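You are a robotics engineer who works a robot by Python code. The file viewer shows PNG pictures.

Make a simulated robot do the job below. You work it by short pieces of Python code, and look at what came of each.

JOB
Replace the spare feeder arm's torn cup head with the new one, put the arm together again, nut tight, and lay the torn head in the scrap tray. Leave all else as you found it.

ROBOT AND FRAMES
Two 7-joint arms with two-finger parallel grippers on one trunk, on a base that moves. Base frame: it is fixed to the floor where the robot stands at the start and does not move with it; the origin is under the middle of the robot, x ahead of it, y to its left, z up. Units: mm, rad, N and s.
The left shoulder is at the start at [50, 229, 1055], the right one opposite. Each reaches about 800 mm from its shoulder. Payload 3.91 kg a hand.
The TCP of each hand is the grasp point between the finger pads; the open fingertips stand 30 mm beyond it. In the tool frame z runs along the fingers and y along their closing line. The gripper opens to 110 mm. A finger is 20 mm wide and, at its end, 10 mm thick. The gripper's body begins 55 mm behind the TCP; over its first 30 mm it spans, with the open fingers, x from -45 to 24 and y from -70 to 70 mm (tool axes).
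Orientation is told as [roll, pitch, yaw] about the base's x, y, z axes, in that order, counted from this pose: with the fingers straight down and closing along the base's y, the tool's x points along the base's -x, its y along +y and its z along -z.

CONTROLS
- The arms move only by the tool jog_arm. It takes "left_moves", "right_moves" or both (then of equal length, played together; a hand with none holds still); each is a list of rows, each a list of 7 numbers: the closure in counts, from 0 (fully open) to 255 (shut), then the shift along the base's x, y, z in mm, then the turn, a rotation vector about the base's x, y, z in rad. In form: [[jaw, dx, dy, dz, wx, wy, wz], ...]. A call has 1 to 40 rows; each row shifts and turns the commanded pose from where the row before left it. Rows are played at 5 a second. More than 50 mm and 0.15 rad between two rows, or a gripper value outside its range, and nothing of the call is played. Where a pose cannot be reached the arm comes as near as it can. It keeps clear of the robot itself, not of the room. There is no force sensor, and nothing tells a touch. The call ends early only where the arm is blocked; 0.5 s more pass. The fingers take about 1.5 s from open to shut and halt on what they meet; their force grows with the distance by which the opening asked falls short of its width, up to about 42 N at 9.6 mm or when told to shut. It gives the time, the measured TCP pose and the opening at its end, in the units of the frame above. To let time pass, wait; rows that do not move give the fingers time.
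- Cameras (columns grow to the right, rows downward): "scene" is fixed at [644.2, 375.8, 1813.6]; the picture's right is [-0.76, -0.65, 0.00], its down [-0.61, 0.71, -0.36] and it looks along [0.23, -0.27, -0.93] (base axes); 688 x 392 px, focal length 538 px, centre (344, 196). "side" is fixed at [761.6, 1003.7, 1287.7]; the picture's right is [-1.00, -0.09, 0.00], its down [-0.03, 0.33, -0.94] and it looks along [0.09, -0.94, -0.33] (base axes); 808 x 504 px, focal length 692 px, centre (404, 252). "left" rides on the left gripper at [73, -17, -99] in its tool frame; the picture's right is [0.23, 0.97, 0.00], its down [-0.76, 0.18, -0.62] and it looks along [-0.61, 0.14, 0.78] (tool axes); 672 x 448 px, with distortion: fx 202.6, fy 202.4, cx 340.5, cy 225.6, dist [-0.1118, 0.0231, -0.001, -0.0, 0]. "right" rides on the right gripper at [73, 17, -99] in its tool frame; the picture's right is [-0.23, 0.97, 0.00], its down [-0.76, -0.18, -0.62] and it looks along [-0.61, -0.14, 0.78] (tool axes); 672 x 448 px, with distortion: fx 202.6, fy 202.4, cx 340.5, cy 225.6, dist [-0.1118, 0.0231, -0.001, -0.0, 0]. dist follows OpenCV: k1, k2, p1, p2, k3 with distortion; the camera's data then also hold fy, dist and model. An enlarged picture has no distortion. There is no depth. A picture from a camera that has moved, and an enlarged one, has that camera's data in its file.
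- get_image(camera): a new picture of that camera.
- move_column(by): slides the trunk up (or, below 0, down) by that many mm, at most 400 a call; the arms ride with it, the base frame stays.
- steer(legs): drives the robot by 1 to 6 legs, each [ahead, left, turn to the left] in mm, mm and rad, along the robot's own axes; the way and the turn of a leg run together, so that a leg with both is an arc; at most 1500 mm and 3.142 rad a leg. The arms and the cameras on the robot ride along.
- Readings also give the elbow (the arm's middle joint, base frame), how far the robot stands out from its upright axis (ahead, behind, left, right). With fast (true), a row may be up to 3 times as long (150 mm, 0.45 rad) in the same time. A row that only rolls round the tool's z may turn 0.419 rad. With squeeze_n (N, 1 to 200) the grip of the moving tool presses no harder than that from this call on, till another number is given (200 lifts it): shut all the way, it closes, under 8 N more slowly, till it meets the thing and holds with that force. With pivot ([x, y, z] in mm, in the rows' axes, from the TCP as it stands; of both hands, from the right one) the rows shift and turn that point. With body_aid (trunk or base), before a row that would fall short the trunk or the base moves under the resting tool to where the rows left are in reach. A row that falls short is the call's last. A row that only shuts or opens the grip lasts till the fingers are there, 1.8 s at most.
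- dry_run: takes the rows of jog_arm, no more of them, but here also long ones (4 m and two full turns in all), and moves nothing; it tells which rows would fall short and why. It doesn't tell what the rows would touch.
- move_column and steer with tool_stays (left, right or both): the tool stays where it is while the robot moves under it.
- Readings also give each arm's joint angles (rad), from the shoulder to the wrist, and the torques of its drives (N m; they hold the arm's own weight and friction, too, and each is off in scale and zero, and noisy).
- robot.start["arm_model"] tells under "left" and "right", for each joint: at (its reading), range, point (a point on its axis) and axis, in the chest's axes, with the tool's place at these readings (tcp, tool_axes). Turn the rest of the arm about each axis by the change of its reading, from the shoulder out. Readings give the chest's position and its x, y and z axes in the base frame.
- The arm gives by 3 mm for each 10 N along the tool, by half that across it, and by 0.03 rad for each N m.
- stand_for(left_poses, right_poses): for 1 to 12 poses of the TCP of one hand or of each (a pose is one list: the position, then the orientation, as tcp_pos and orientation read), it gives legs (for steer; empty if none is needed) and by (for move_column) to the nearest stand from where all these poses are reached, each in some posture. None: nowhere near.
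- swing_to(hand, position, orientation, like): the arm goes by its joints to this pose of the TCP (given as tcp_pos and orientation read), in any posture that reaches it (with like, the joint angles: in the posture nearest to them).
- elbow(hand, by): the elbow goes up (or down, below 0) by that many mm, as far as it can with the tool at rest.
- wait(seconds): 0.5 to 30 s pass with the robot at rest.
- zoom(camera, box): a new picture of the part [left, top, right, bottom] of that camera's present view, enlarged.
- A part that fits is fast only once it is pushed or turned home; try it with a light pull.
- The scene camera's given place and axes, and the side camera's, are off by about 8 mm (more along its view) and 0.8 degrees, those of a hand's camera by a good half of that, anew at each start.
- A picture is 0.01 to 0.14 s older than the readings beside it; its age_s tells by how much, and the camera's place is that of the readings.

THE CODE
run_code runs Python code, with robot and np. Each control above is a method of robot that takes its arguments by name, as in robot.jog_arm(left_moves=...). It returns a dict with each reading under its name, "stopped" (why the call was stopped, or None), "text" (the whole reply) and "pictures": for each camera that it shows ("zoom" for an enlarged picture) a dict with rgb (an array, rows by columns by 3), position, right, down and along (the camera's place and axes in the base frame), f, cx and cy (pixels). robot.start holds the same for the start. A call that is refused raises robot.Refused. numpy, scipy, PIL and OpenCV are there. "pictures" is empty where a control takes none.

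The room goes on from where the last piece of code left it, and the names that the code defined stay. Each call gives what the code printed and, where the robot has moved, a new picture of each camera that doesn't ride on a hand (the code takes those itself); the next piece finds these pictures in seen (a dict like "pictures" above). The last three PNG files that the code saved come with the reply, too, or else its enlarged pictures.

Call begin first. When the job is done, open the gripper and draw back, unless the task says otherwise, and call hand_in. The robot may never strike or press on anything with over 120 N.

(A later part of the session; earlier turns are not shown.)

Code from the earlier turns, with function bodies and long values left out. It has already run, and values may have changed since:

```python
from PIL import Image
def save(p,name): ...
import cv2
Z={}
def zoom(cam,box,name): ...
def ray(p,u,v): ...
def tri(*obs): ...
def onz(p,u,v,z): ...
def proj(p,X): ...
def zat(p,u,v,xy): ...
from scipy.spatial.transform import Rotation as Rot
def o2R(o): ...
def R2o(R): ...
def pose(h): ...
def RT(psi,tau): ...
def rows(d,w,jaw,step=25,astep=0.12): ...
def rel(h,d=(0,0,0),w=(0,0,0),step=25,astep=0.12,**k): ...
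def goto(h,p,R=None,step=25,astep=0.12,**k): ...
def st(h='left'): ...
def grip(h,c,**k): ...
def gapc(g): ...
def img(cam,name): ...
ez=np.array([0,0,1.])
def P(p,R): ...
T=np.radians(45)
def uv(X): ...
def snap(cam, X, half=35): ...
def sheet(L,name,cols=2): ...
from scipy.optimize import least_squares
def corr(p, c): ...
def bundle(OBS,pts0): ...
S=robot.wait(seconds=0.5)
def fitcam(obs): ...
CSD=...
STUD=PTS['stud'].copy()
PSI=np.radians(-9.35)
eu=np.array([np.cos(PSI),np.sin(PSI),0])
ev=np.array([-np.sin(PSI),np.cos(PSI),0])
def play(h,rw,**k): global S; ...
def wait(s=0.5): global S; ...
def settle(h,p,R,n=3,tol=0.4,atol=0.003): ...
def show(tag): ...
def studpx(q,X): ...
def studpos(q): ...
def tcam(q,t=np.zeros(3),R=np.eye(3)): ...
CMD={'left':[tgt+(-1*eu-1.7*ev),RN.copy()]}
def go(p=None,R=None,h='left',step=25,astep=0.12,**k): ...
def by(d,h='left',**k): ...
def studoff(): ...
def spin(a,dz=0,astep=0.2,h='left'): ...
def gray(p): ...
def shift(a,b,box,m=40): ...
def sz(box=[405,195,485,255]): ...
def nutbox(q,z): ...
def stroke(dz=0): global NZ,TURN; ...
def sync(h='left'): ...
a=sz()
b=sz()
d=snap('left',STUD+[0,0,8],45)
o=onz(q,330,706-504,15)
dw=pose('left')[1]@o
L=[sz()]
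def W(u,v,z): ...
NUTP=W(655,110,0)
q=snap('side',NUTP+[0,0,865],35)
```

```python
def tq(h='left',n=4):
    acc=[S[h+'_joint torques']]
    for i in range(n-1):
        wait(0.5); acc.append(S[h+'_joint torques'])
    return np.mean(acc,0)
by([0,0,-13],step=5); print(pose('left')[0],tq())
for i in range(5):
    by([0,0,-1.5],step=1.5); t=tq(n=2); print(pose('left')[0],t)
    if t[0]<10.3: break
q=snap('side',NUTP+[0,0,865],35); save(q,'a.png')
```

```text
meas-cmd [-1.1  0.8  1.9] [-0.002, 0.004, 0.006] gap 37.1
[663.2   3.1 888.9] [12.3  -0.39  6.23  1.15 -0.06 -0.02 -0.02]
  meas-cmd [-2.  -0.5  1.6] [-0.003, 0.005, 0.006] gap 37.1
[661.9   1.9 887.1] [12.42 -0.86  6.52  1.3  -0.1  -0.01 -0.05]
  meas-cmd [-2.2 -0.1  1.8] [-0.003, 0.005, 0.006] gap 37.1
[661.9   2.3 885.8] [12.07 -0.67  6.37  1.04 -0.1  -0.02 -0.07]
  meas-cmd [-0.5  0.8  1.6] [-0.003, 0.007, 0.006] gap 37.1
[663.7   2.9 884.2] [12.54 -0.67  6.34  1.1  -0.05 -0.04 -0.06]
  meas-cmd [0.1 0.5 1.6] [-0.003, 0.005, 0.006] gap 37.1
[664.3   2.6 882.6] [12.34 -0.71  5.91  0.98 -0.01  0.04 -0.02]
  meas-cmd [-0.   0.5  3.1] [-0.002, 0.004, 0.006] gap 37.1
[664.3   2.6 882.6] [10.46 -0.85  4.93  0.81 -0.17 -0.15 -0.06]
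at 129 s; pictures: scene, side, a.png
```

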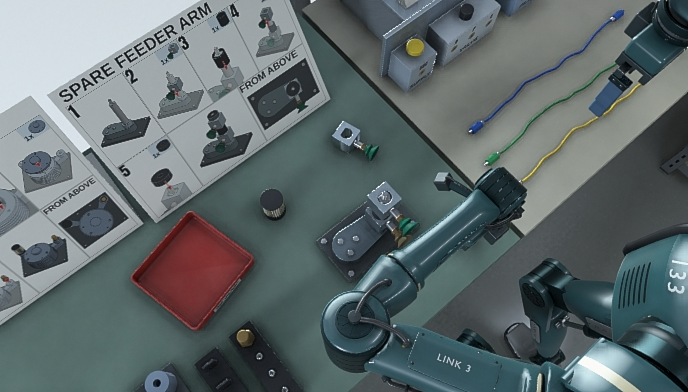

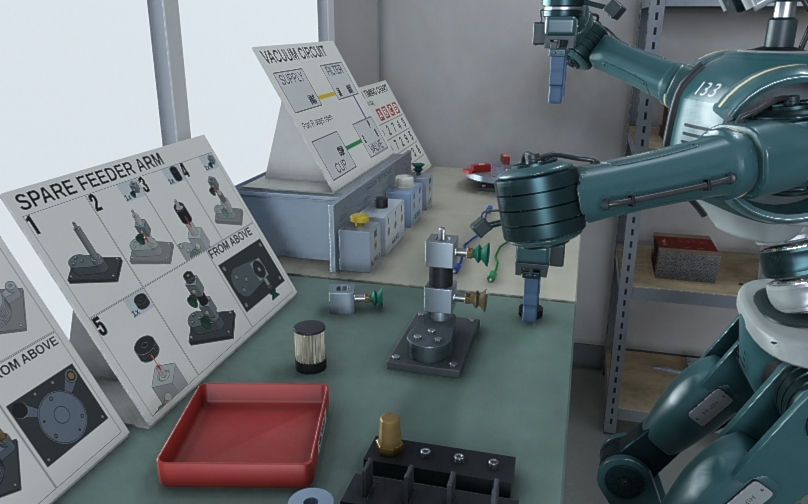

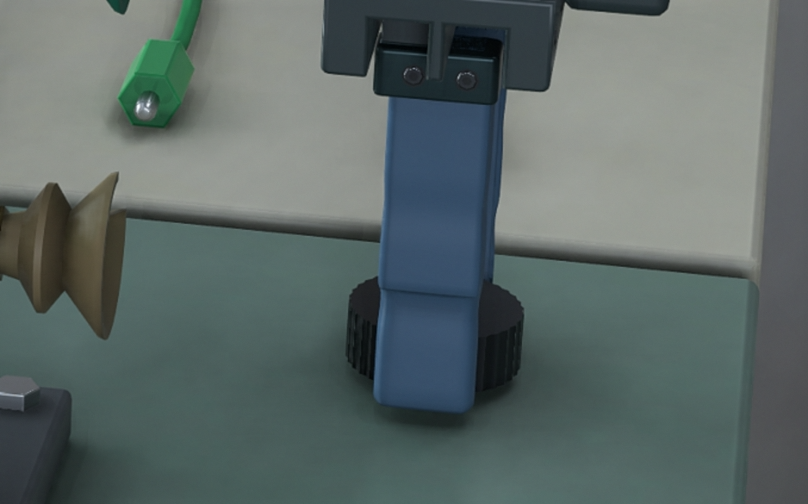

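```python
by([0,0,1.0]); grip('left',gapc(62)); NUTDOWN=pose('left'); NUTPIC=snap('left',NUTP+[0,0,866],45)
sync(); go(NUTP+[0,0,1085])
AX=np.array([STUD[0],STUD[1],0.]); RH=RT(PSI,T)
G=-13*eu+17*ez
go(AX+[0,0,1085]); go(AX+[0,0,1060]+G,RH); st()
go(AX+[0,0,1025]+G,step=10); st()
a=snap('left',STUD,60); b=zoom('side',[380,120,580,330],'b'); sheet([NUTPIC,a],'a')
```

```text
meas-cmd [-0.2  0.1  2.1] [-0.0, 0.004, 0.005] gap 37.1
  meas-cmd [-1.5  0.1 -0.2] [0.0, 0.0, 0.0] gap 62.1
  meas-cmd [0.4 2.2 0.3] [0.0, 0.002, 0.0] gap 62.1
  meas-cmd [0.2 0.4 0.1] [-0.001, 0.001, -0.002] gap 62.1
t 136.6 left [ 788.6   99.4 1077.1] [0.001, 0.785, 2.977] gap 62.1 q [ 1.71  1.02 -1.51  2.36 -2.15  1.47  1.36] tq [ 9.9  -1.26  5.72 -1.44 -0.57 -0.26 -0.08]
  meas-cmd [-1.1 -0.6  0.9] [-0.001, 0.001, -0.002] gap 62.1
t 137.9 left [ 787.2   98.6 1042.9] [0.001, 0.785, 2.977] gap 62.1 q [ 1.62  1.03 -1.55  2.38 -2.28  1.43  1.4 ] tq [ 9.65 -1.16  5.56 -0.62 -0.71 -0.03  0.05]
at 138 s; pictures: scene, side, b.png, a.png
```

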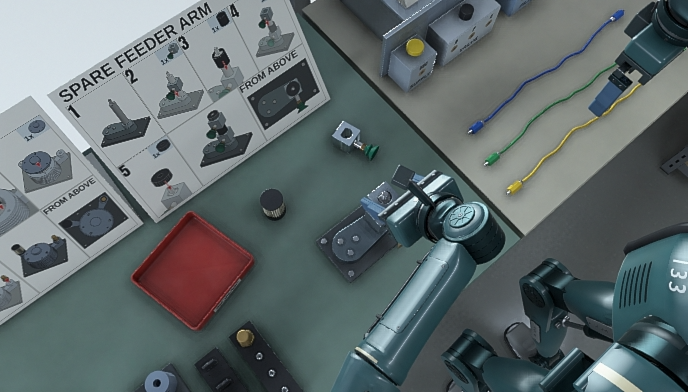

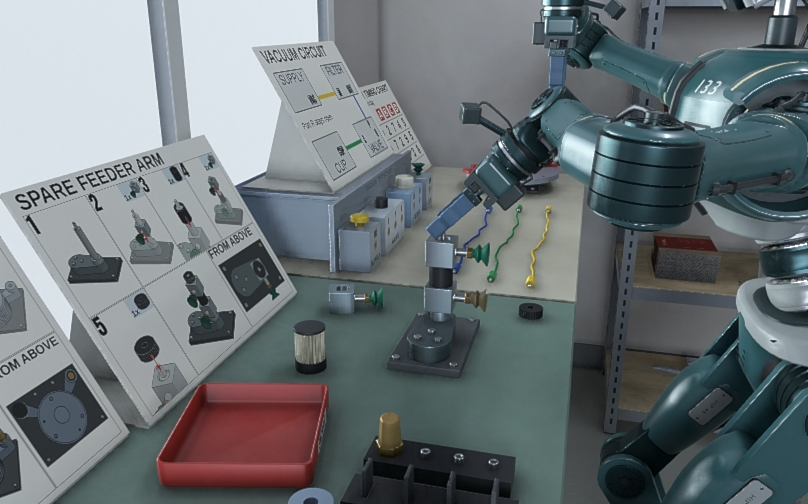

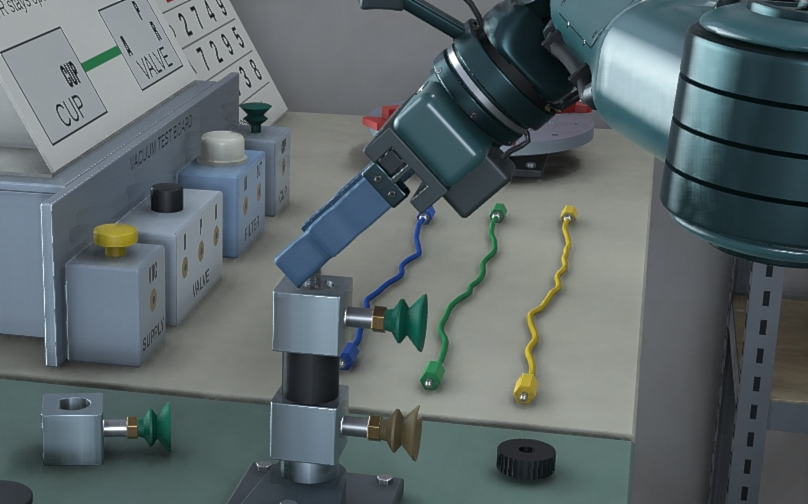

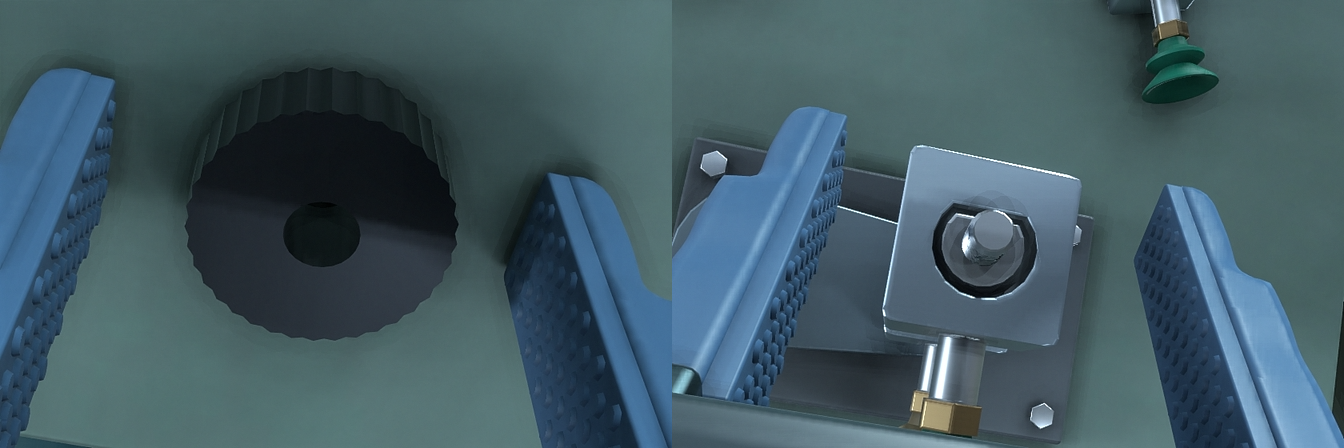

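```python
go(AX+[0,0,987]+G,step=8); st()
BOX=[260,120,425,230]
def hz(box=None):
    q=robot.zoom(camera='left',box=box or BOX)['pictures']['zoom']; q['tcp']=pose('left'); return q
def up2(q,name,k=2): Image.fromarray(cv2.resize(np.asarray(q['rgb']),None,fx=k,fy=k,interpolation=cv2.INTER_CUBIC)).save(name+'.png')
p=img('left','b'); print(proj(p,[STUD,AX+[0,0,1005]]))
BOX=[255,140,435,260]
U0=hz(); up2(U0,'a'); zoom('side',[390,170,560,320],'c')
```

```text
meas-cmd [ 1.3 -0.9  2. ] [-0.002, -0.0, -0.003] gap 62.1
t 139.2 left [ 789.5   97.9 1006. ] [0.003, 0.786, 2.978] gap 62.1 q [ 1.54  1.02 -1.63  2.38 -2.42  1.38  1.45] tq [ 9.79 -0.79  5.75  0.   -0.66 -0.09 -0.03]
[[348.98 194.43]
 [344.01 200.54]]
at 139 s; pictures: scene, side, b.png, a.png, c.png
```

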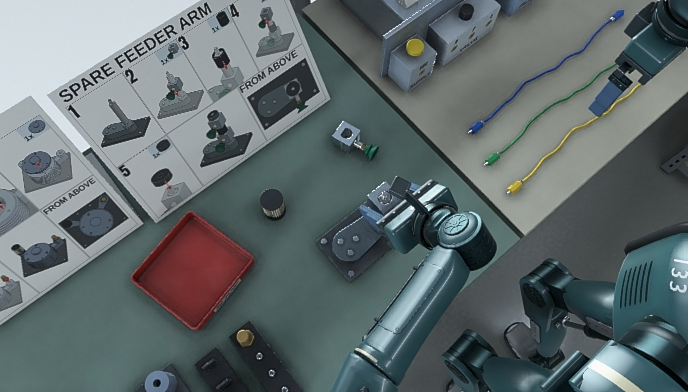

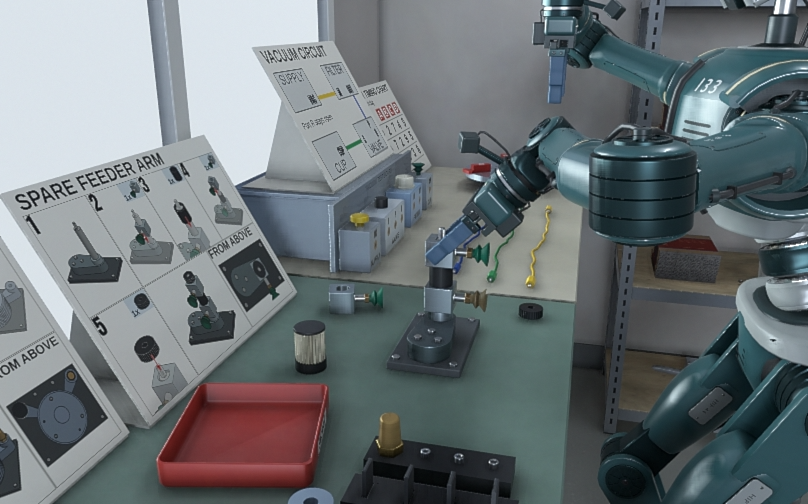

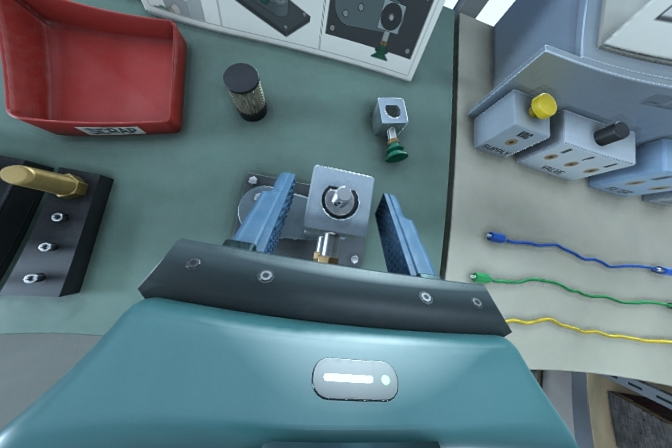

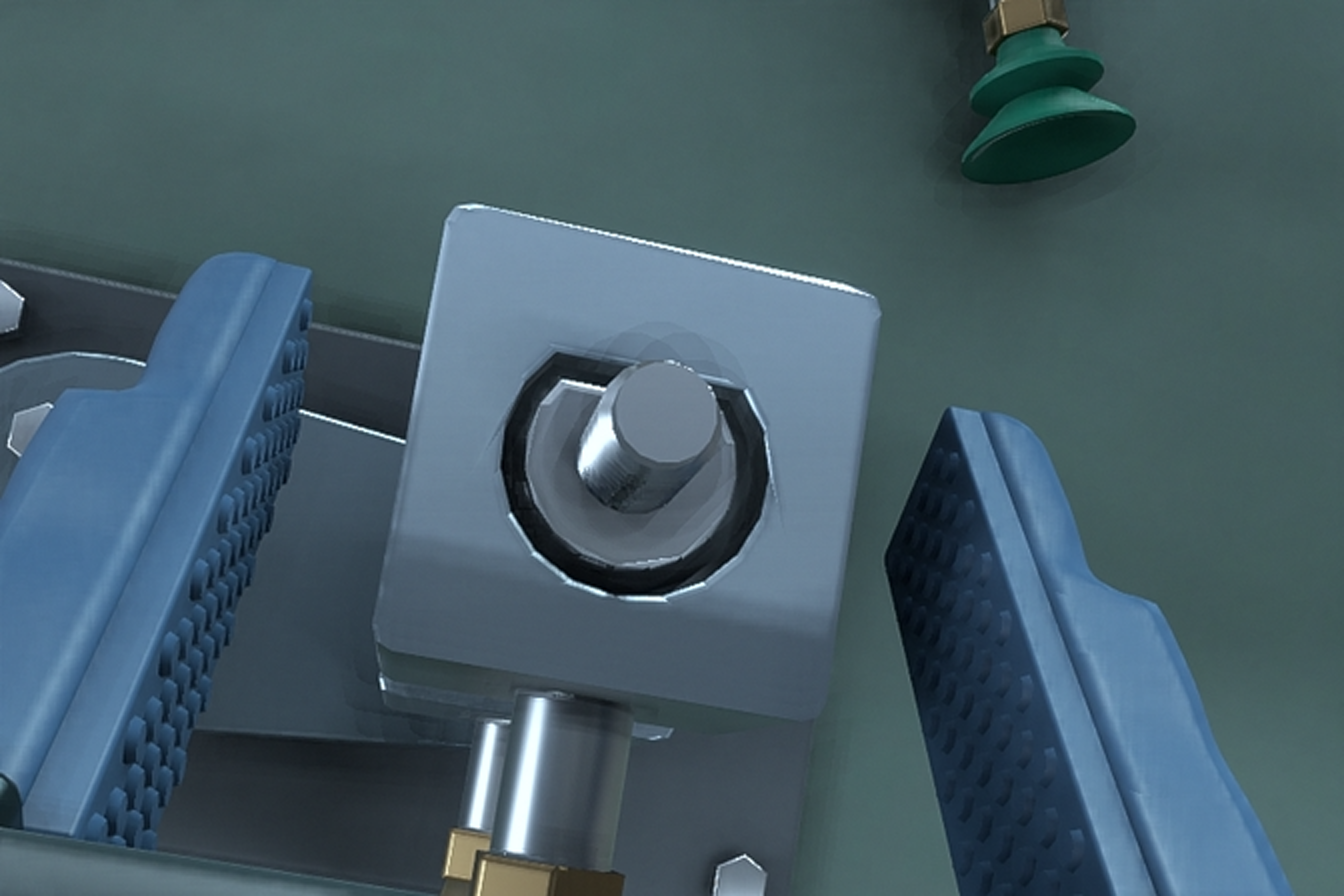

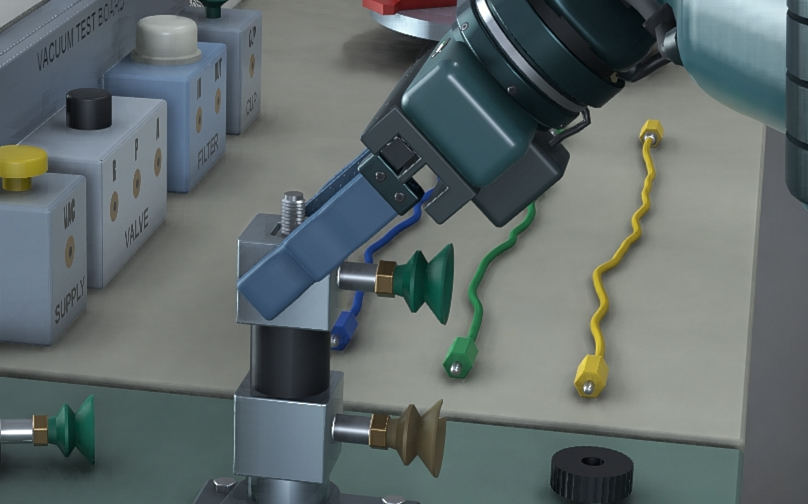

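```python
RL=RT(0,T)
def loc(q): return tcam(q,np.zeros(3),RL)
def headfit(q,px,k=2):
    c=loc(q); px=(np.array(px,float)+0.5)/k-0.5
    M=np.array([[20,20,0],[20,-20,0],[-20,-20,0],[-20,20,0.]])
    def res(x): return (proj(c,M@Rot.from_rotvec([0,0,x[3]]).as_matrix().T+x[:3])-px).ravel()
    s=least_squares(res,[13,0,0,0]); print('head top centre',s.x[:3],'yaw',round(s.x[3],4),'res',np.round(s.fun,1)); return s.x
def studloc(q,u,v,z,k=2):
    return onz(loc(q),(u+0.5)/k-0.5,(v+0.5)/k-0.5,z)
hf=headfit(U0,[(450,201),(883,297),(822,724),(371,643)])
print(studloc(U0,666,412,hf[2]+15.4), studloc(U0,636,467,hf[2]))
```

```text
head top centre [12.07  0.27 -0.73] yaw 0.0026 res [ 1.1  0.  -0.1 -0.7 -0.5 -0.2 -0.4  0.9]
[12.63  0.54 14.67] [11.69  0.29 -0.73]
at 139 s; pictures: none, as the robot has not moved
```

```python
grip('left',255); st(); U1=hz(); L=[U1]
for i in range(3):
    by([0,0,12],step=3); st(); L.append(hz())
U2=L[-1]
sheet(L,'a'); zoom('side',[390,170,560,320],'c')
```

```text
t 140.0 left [ 789.5   97.8 1006. ] [0.001, 0.786, 2.978] gap 39.7 q [ 1.54  1.02 -1.63  2.38 -2.42  1.38  1.45] tq [10.05 -1.44  5.72  0.03 -0.6  -0.04  0.01]
  meas-cmd [1.1 0.7 1.4] [-0.002, -0.0, -0.003] gap 39.7
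t 141.2 left [ 789.6   99.5 1017.4] [0.003, 0.786, 2.978] gap 39.7 q [ 1.56  1.03 -1.6   2.38 -2.38  1.4   1.43] tq [10.63 -0.12  6.04  0.26 -0.73 -0.06 -0.07]
  meas-cmd [-1.3  1.1  2.3] [-0.001, 0.001, 0.002] gap 39.7
t 142.2 left [ 787.3  100.3 1030.3] [0.001, 0.785, 2.981] gap 39.7 q [ 1.59  1.03 -1.58  2.38 -2.33  1.41  1.41] tq [11.04 -1.18  6.47 -0.56 -0.78 -0.07 -0.06]
  meas-cmd [0.5 0.8 1.2] [-0.001, 0.001, 0.002] gap 39.7
t 143.5 left [ 789.    99.7 1041.2] [0.001, 0.785, 2.981] gap 39.7 q [ 1.61  1.03 -1.55  2.38 -2.29  1.43  1.4 ] tq [11.36 -0.68  6.67 -0.35 -0.73 -0.11 -0.06]
at 143 s; pictures: scene, side, a.png, c.png
```

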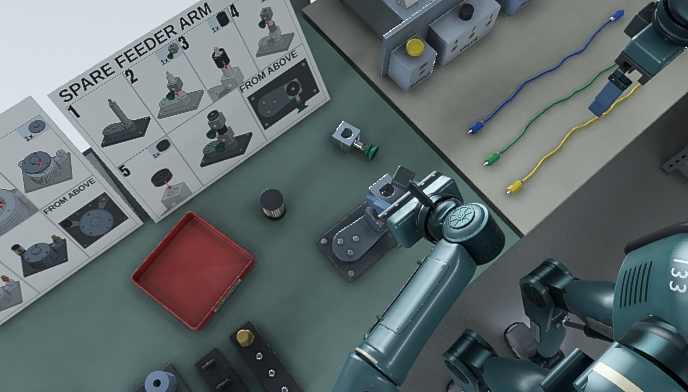

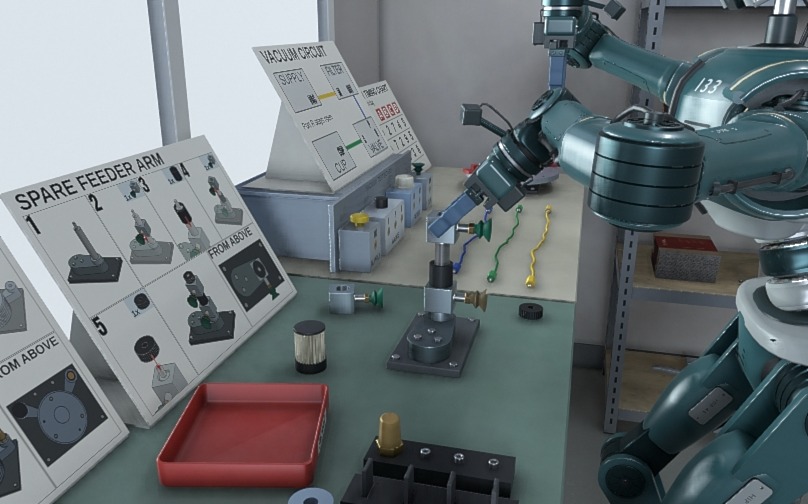

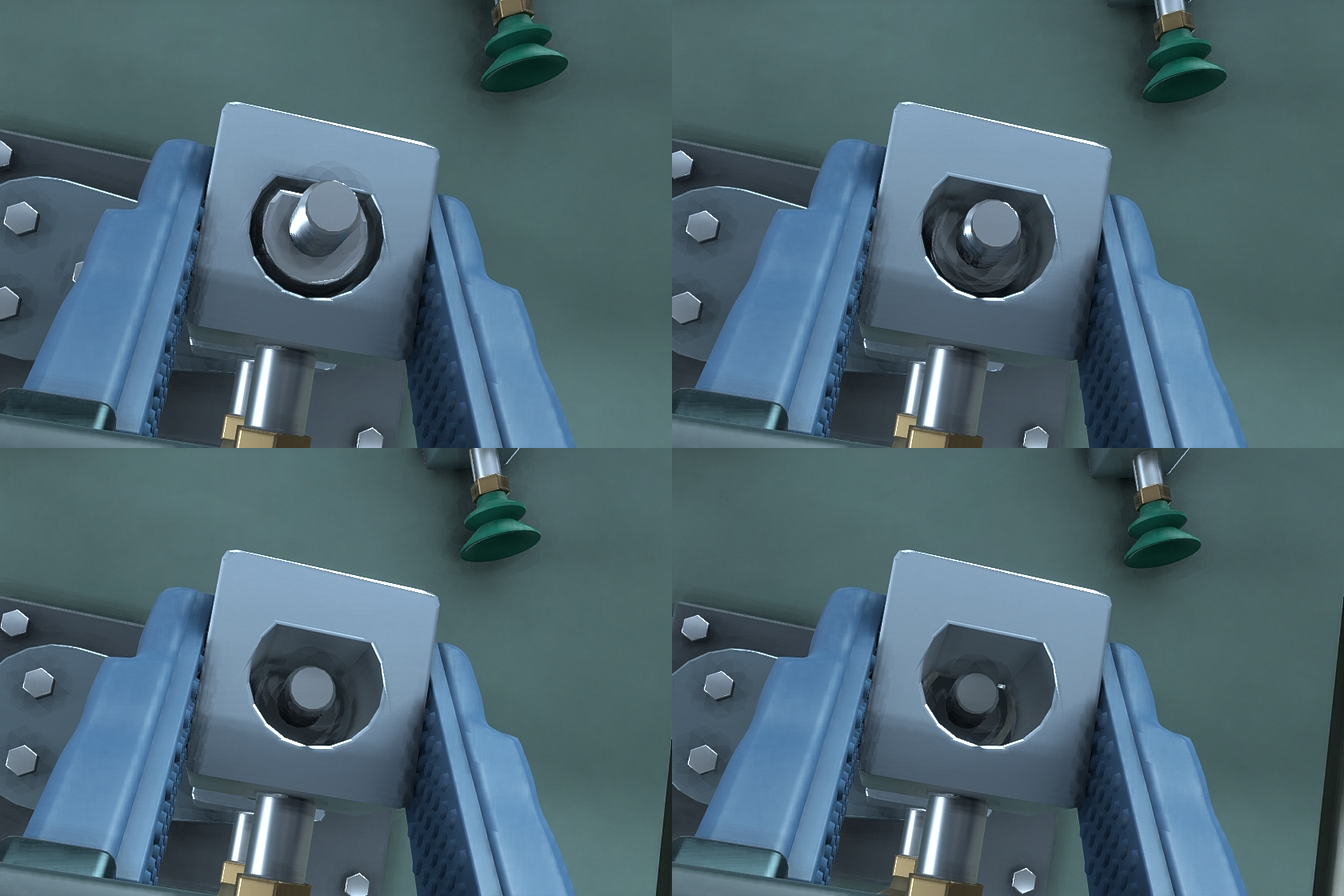

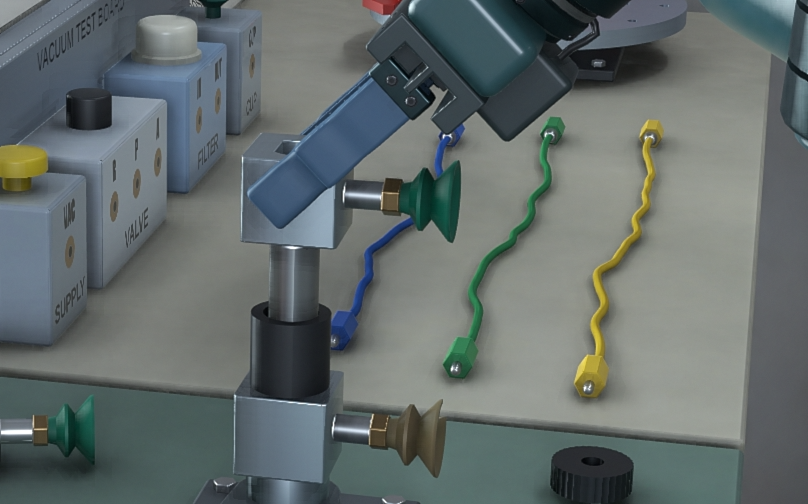

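```python
by([0,0,5],step=3); U3=hz(); U3s=sz(); by([0,0,15],step=4); U4=hz(); U4s=sz(); st()
by([0,0,15]); UP=W(785,460,0)
go(UP+[0,0,1058]+G); st(); go(UP+[0,0,869+14]+G); st()
sheet([U3,U4,U3s,U4s],'a'); save(snap('side',UP+[0,0,880],60),'b.png')
```

```text
meas-cmd [-0.1  0.2  0.8] [-0.001, 0.001, 0.002] gap 39.7
  meas-cmd [-0.9 -0.5  0.7] [-0.0, -0.003, 0.003] gap 39.7
t 145.5 left [ 787.4   98.7 1060.7] [0.0, 0.788, 2.981] gap 39.7 q [ 1.65  1.02 -1.52  2.38 -2.23  1.46  1.38] tq [11.19 -1.28  6.61 -1.3  -0.72 -0.11 -0.05]
  meas-cmd [-0.4 -0.4 -0.7] [-0.001, 0.001, 0.0] gap 39.7
  meas-cmd [-1.1 -0.5 -0.3] [0.003, -0.006, -0.003] gap 39.7
t 148.5 left [ 835.3  328.2 1074.7] [-0.006, 0.791, 2.971] gap 39.7 q [ 1.62  1.65 -1.44  2.1  -1.85  1.02  0.52] tq [ 6.54 -1.77  7.38 -0.4  -0.47 -0.64 -0.03]
  meas-cmd [-0.1  0.1 -1. ] [0.004, -0.005, -0.0] gap 39.7
t 150.8 left [836.4 328.6 899. ] [-0.007, 0.79, 2.973] gap 39.7 q [ 1.29  1.58 -1.72  2.02 -2.43  0.56  0.93] tq [ 7.83  3.5   7.38  1.11 -0.35 -0.48 -0.11]
at 151 s; pictures: scene, side, a.png, b.png
```

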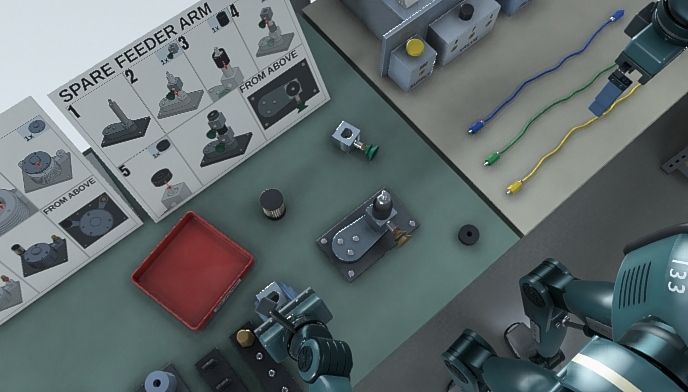

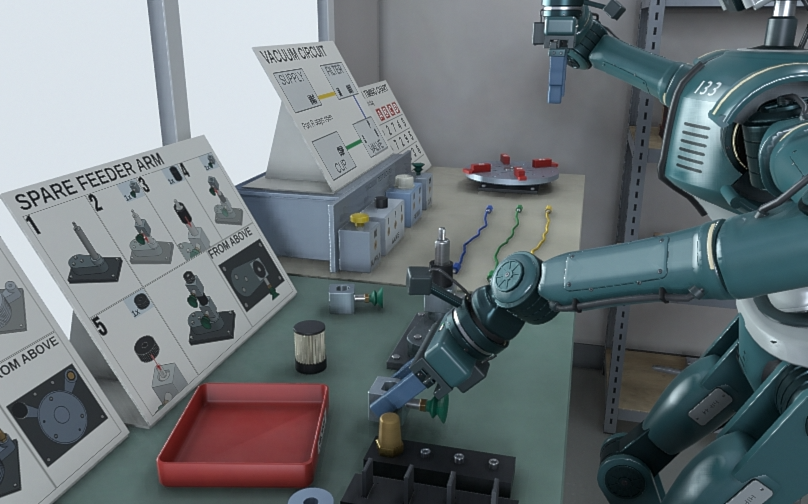

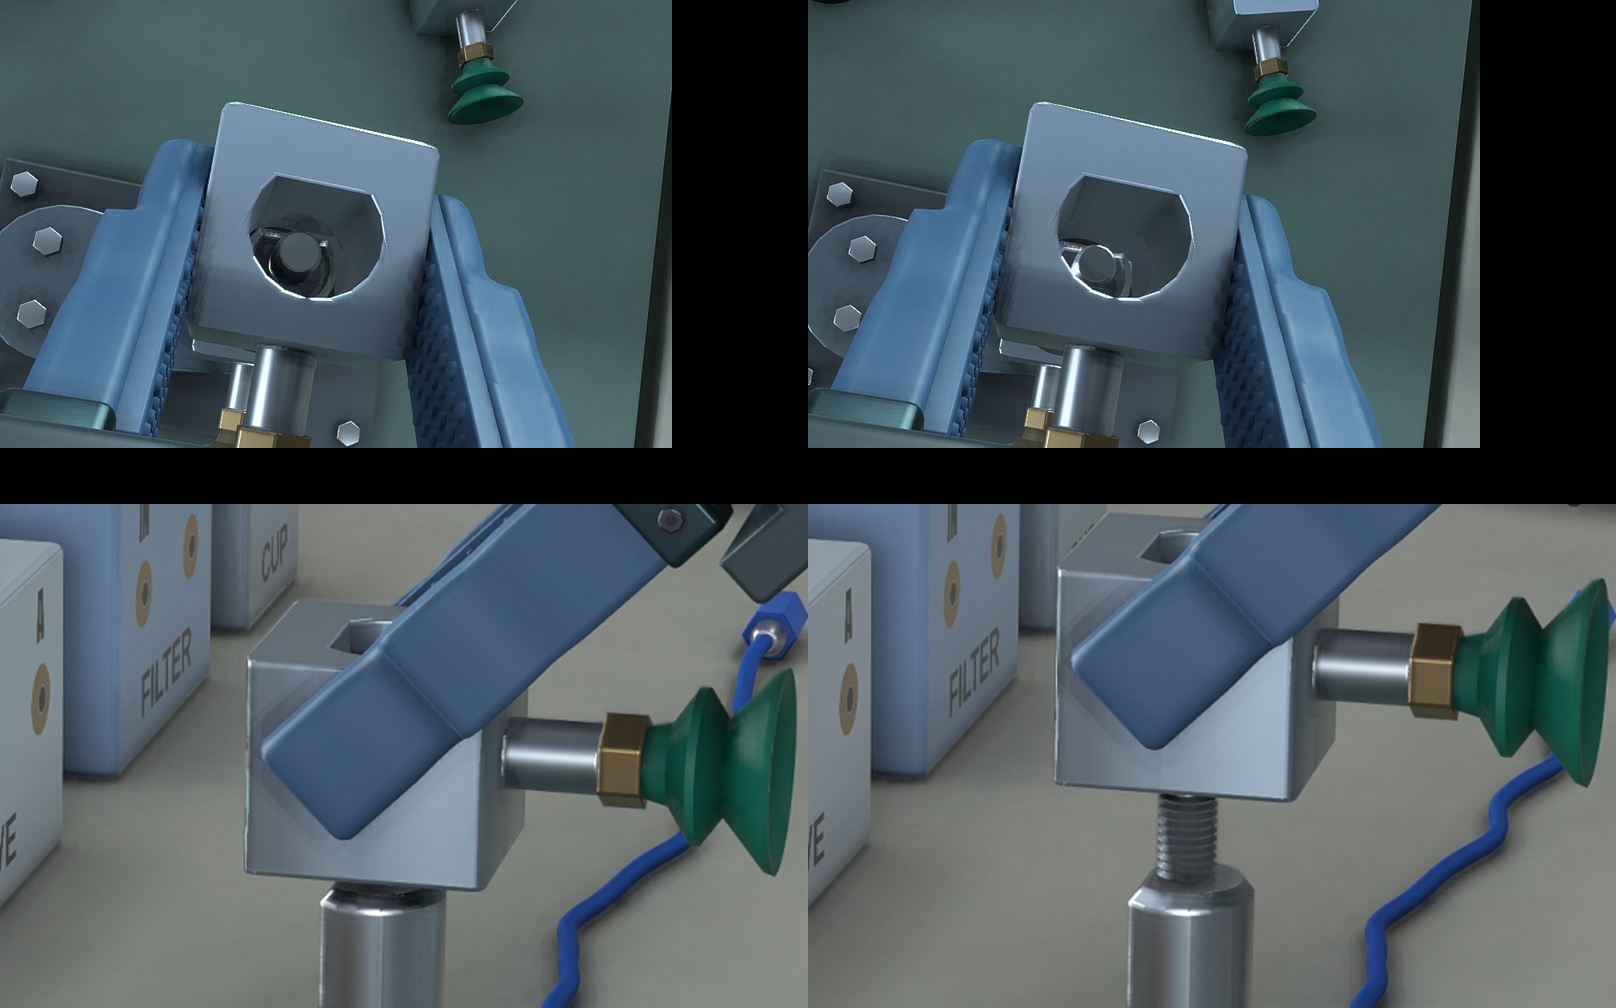

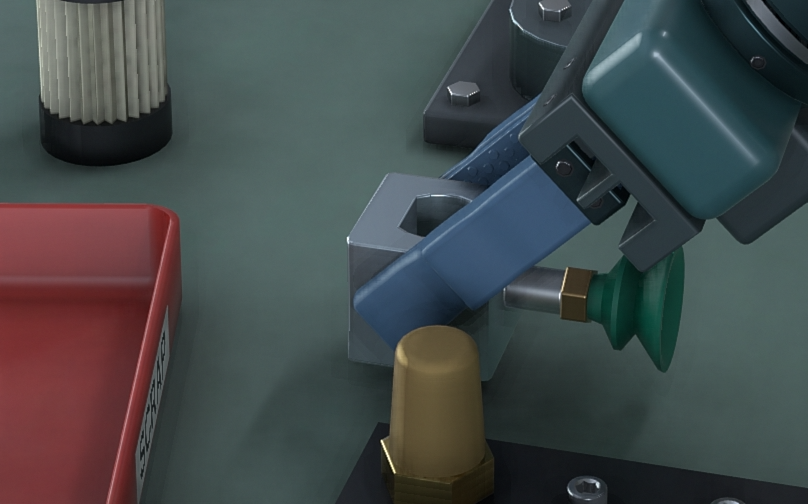

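```python
def fk(h,q=None):
    m=robot.start['arm_model'][h]; q=np.array(S[h+'_joint angles'] if q is None else q)
    R=np.eye(3);t=np.zeros(3);pts=[];axs=[]
    for i in range(7):
        p=R@np.array(m['point'][i])+t;a=R@np.array(m['axis'][i]);a/=np.linalg.norm(a);pts.append(p);axs.append(a)
        Ri=Rot.from_rotvec(a*(q[i]-m['at'][i])).as_matrix();R=Ri@R;t=Ri@(t-p)+p
    tcp=R@np.array(m['tcp'])+t; C=np.array(S['chest axes']).T; c=np.array(S['chest position'])
    return np.array(pts)@C.T+c,np.array(axs)@C.T,C@tcp+c
SIG=np.array([.3,.4,.18,.4,.06,.06,.06])
def force(dt,h='left'):
    pts,axs,tcp=fk(h); J=np.cross(axs,(tcp-pts)/1000.)
    F=np.linalg.lstsq(J/SIG[:,None],-dt/SIG,rcond=None)[0]; return uv(F)   # force on the hand, in (u,v,z)
def descend(total,stepz=1.5,thr=3.5,h='left',t0=None):
    t0=tq(h,3) if t0 is None else t0; done=0
    while done<total-1e-6:
        s=min(stepz,total-done); rel(h,[0,0,-s],step=1.5); CMD[h][0]=CMD[h][0]-[0,0,s]; done+=s
        F=force(tq(h,2)-t0,h); print('   z',pose(h)[0][2],'F',np.round(F,1))
        if F[2]>thr: return True
    return False
print(fk('left')[2],pose('left')[0])
by([0,0,-7],step=4); print(descend(9))
```

```text
[836.53 327.98 900.49] [836.4 328.6 899. ]
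  meas-cmd [ 0.5 -1.7  1.8] [0.004, -0.007, -0.0] gap 39.7
   z 893.5 F [-0.2  0.1  0.4]
   z 891.6 F [ 0.3  0.  -0.2]
   z 891.0 F [ 1.3 -0.3 -1.6]
   z 888.5 F [ 0.8 -0.  -0.7]
   z 886.7 F [1.2 0.4 0.5]
   z 886.7 F [-0.8  0.3  4.1]
True
at 159 s; pictures: scene, side
```

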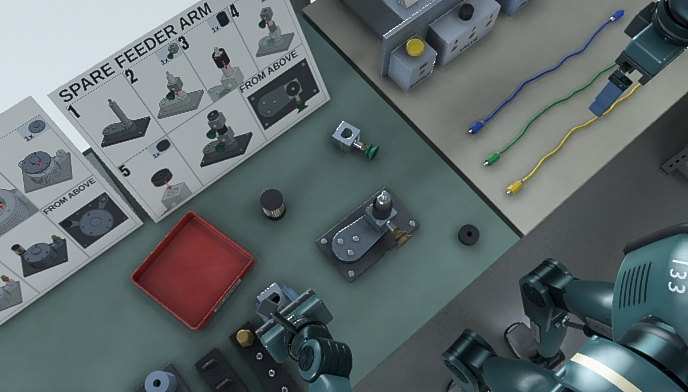

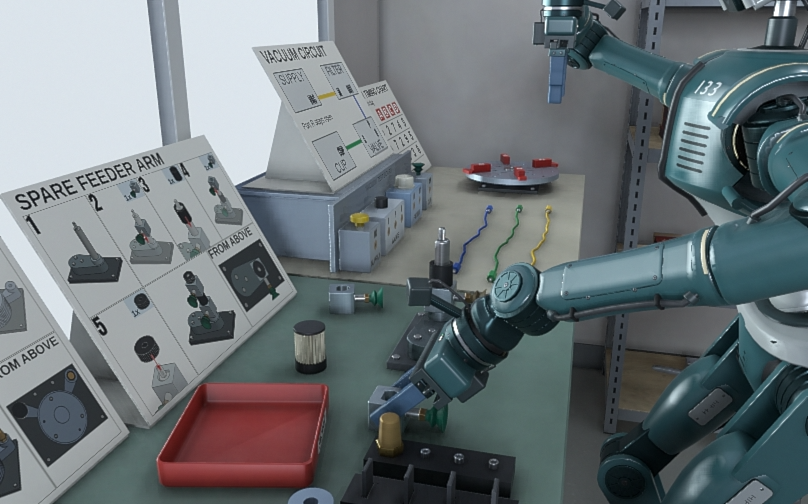

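```python
by([0,0,0.7]); grip('left',gapc(60)); UPDOWN=pose('left'); U5=hz()
go(UP+[0,0,1050]+G); go(AX+[0,0,1050]+G); go(AX+[0,0,990]+G,step=12); go(AX+[0,0,954]+G,step=8); st()
SP0=hz(); sheet([U5,SP0],'a'); zoom('side',[390,190,560,340],'c')
```

```text
meas-cmd [-1.3 -0.6  2. ] [0.003, -0.007, -0.002] gap 39.7
  meas-cmd [-1.2 -1.1  1.2] [0.003, -0.007, -0.002] gap 59.8
  meas-cmd [-0.1 -1.2  1.1] [0.004, -0.007, -0.0] gap 59.8
  meas-cmd [-0.8 -0.2  1.8] [0.001, -0.01, -0.004] gap 59.8
  meas-cmd [-0.8 -1.6  0.7] [0.002, -0.007, -0.003] gap 59.8
t 167.5 left [787.3  97.6 971.7] [-0.005, 0.792, 2.972] gap 59.8 q [ 1.33  1.02 -1.52  2.37 -2.54  1.4   1.42] tq [ 9.49  0.97  5.94  0.72 -0.76 -0.23 -0.07]
at 168 s; pictures: scene, side, a.png, c.png
```

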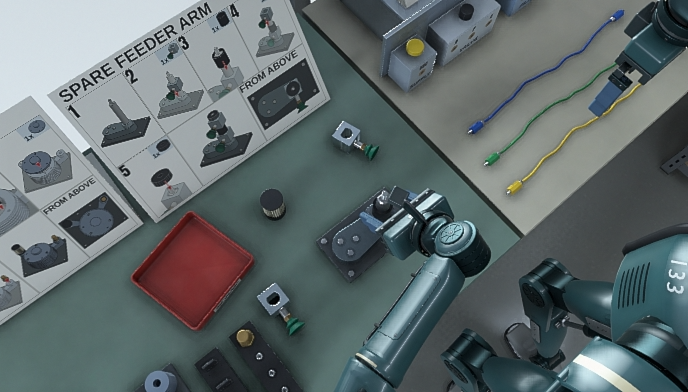

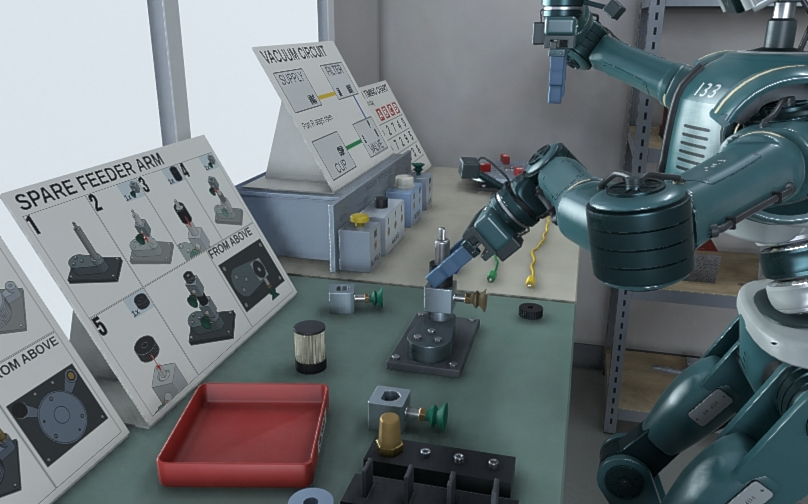

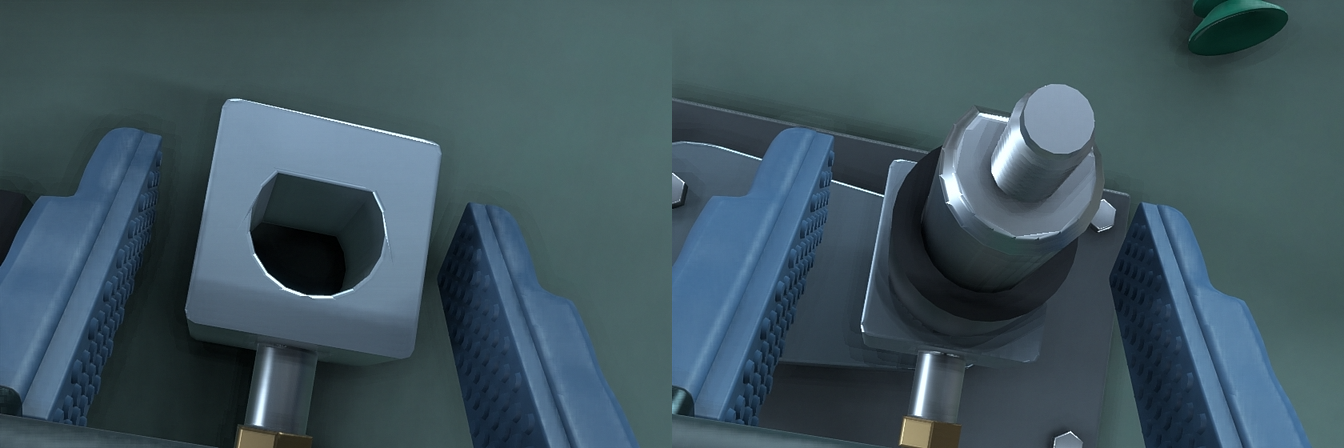

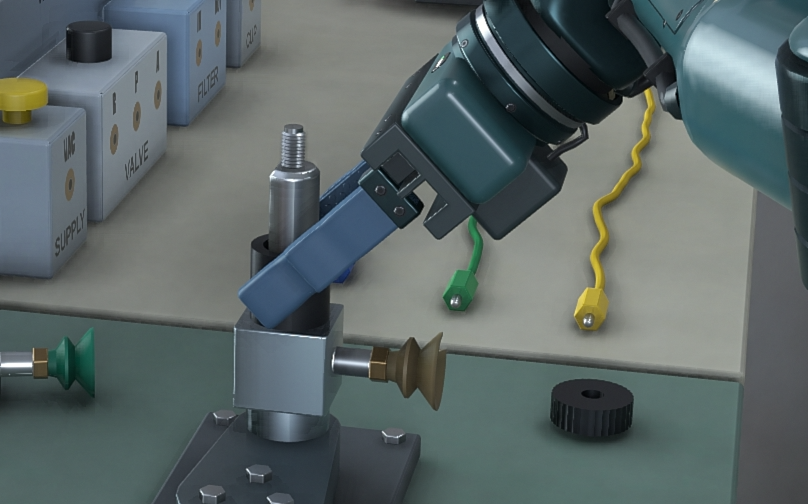

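```python
def trim(w=(0,0,0),d=(0,0,0),h='left'):
    # move without changing the tracked command (removes accumulated offsets)
    rel(h,d,w); pm,Rm=pose(h); print('  trim meas-cmd',np.round(uv(pm-CMD[h][0]),1),np.round(Rot.from_matrix(Rm@CMD[h][1].T).as_rotvec(),3).tolist())
print(studloc(SP0,387,119,48.7,k=1))
trim(w=[-0.002,0.007,0.002],d=1.0*ev+0.5*eu)
def findstud(q,zrel,guess=(13,0)):
    c=loc(q); X=np.array([guess[0],guess[1],zrel]); u,v=studpx(c,X); return onz(c,u,v,zrel) if np.isfinite(u) else None
SP1=hz(); up2(SP1,'a')
```

```text
[13.53  0.78 48.7 ]
  trim meas-cmd [-0.8  0.6 -1.1] [-0.004, -0.002, -0.003]
at 168 s; pictures: scene, side, a.png
```

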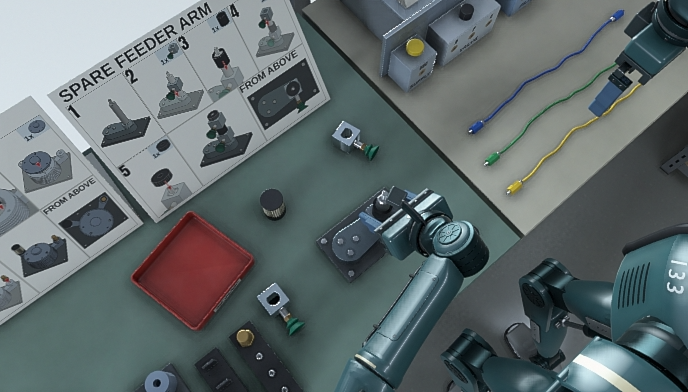

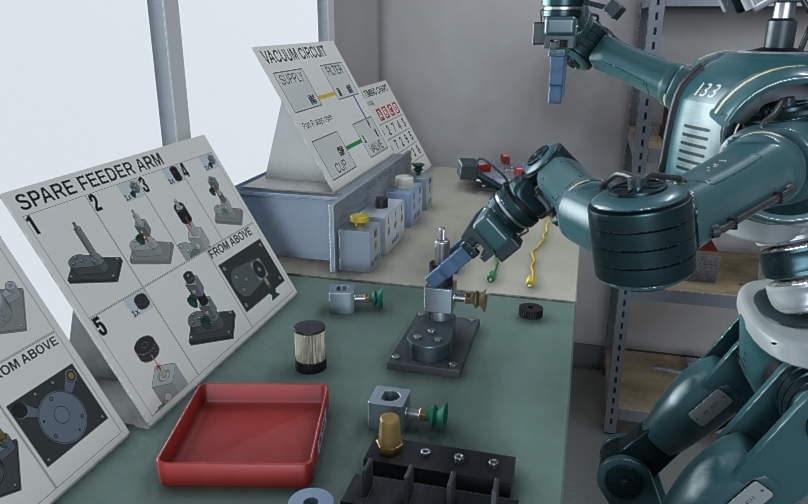

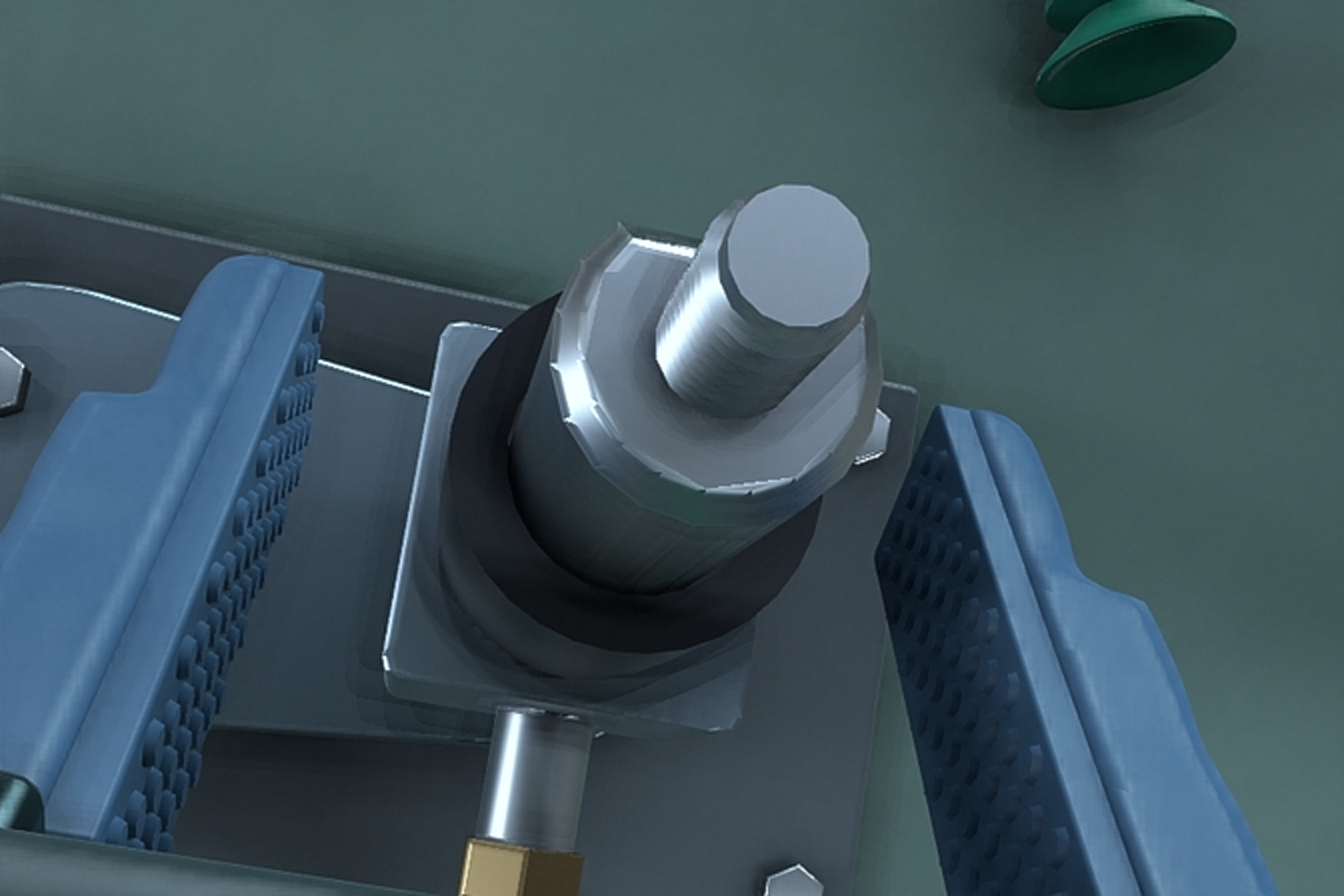

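```python
print(studloc(SP1,799,255,50))
by([0,0,1.0]); t0=tq(); grip('left',255); print('F',force(tq()-t0)); st(); SPL=[hz()]
for dz in (15,15,15,10,15):
    by([0,0,dz],step=4); print('F',force(tq(n=2)-t0),pose('left')[0]); SPL.append(hz())
    if dz==10: SPs=sz()
sheet(SPL,'a'); zoom('side',[390,170,560,320],'c')
```

```text
[12.35 -0.44 50.  ]
  meas-cmd [-0.5  0.9  2.3] [-0.004, -0.002, -0.003] gap 59.8
F [ 0.18 -0.52 -0.35]
t 172.4 left [788.1  99.8 974.4] [0.005, 0.788, 2.979] gap 32.8 q [ 1.34  1.03 -1.51  2.37 -2.53  1.39  1.41] tq [10.23  1.12  5.89  0.83 -0.65 -0.07 -0.05]
  meas-cmd [ 0.7 -0.4  0.8] [-0.004, -0.002, -0.003] gap 32.8
F [ 0.45 -0.11 -1.03] [789.   98.5 987.9]
  meas-cmd [-0.5  0.5  1.2] [-0.004, -0.002, -0.005] gap 32.8
F [ 1.54 -2.1  -1.27] [ 788.    99.6 1003.3]
  meas-cmd [0.7 0.8 1.6] [-0.004, -0.002, -0.003] gap 32.8
F [-1.36  0.11  0.34] [ 789.3   99.6 1018.3]
  meas-cmd [0.1 0.4 0.9] [-0.004, -0.002, -0.003] gap 32.8
F [-1.37  0.06  0.99] [ 788.4   99.3 1027.8]
  meas-cmd [-0.2  1.8  1.1] [-0.001, -0.0, -0.0] gap 32.8
F [-0.87  0.4  -0.01] [ 788.7  100.7 1043.1]
at 180 s; pictures: scene, side, a.png, c.png
```

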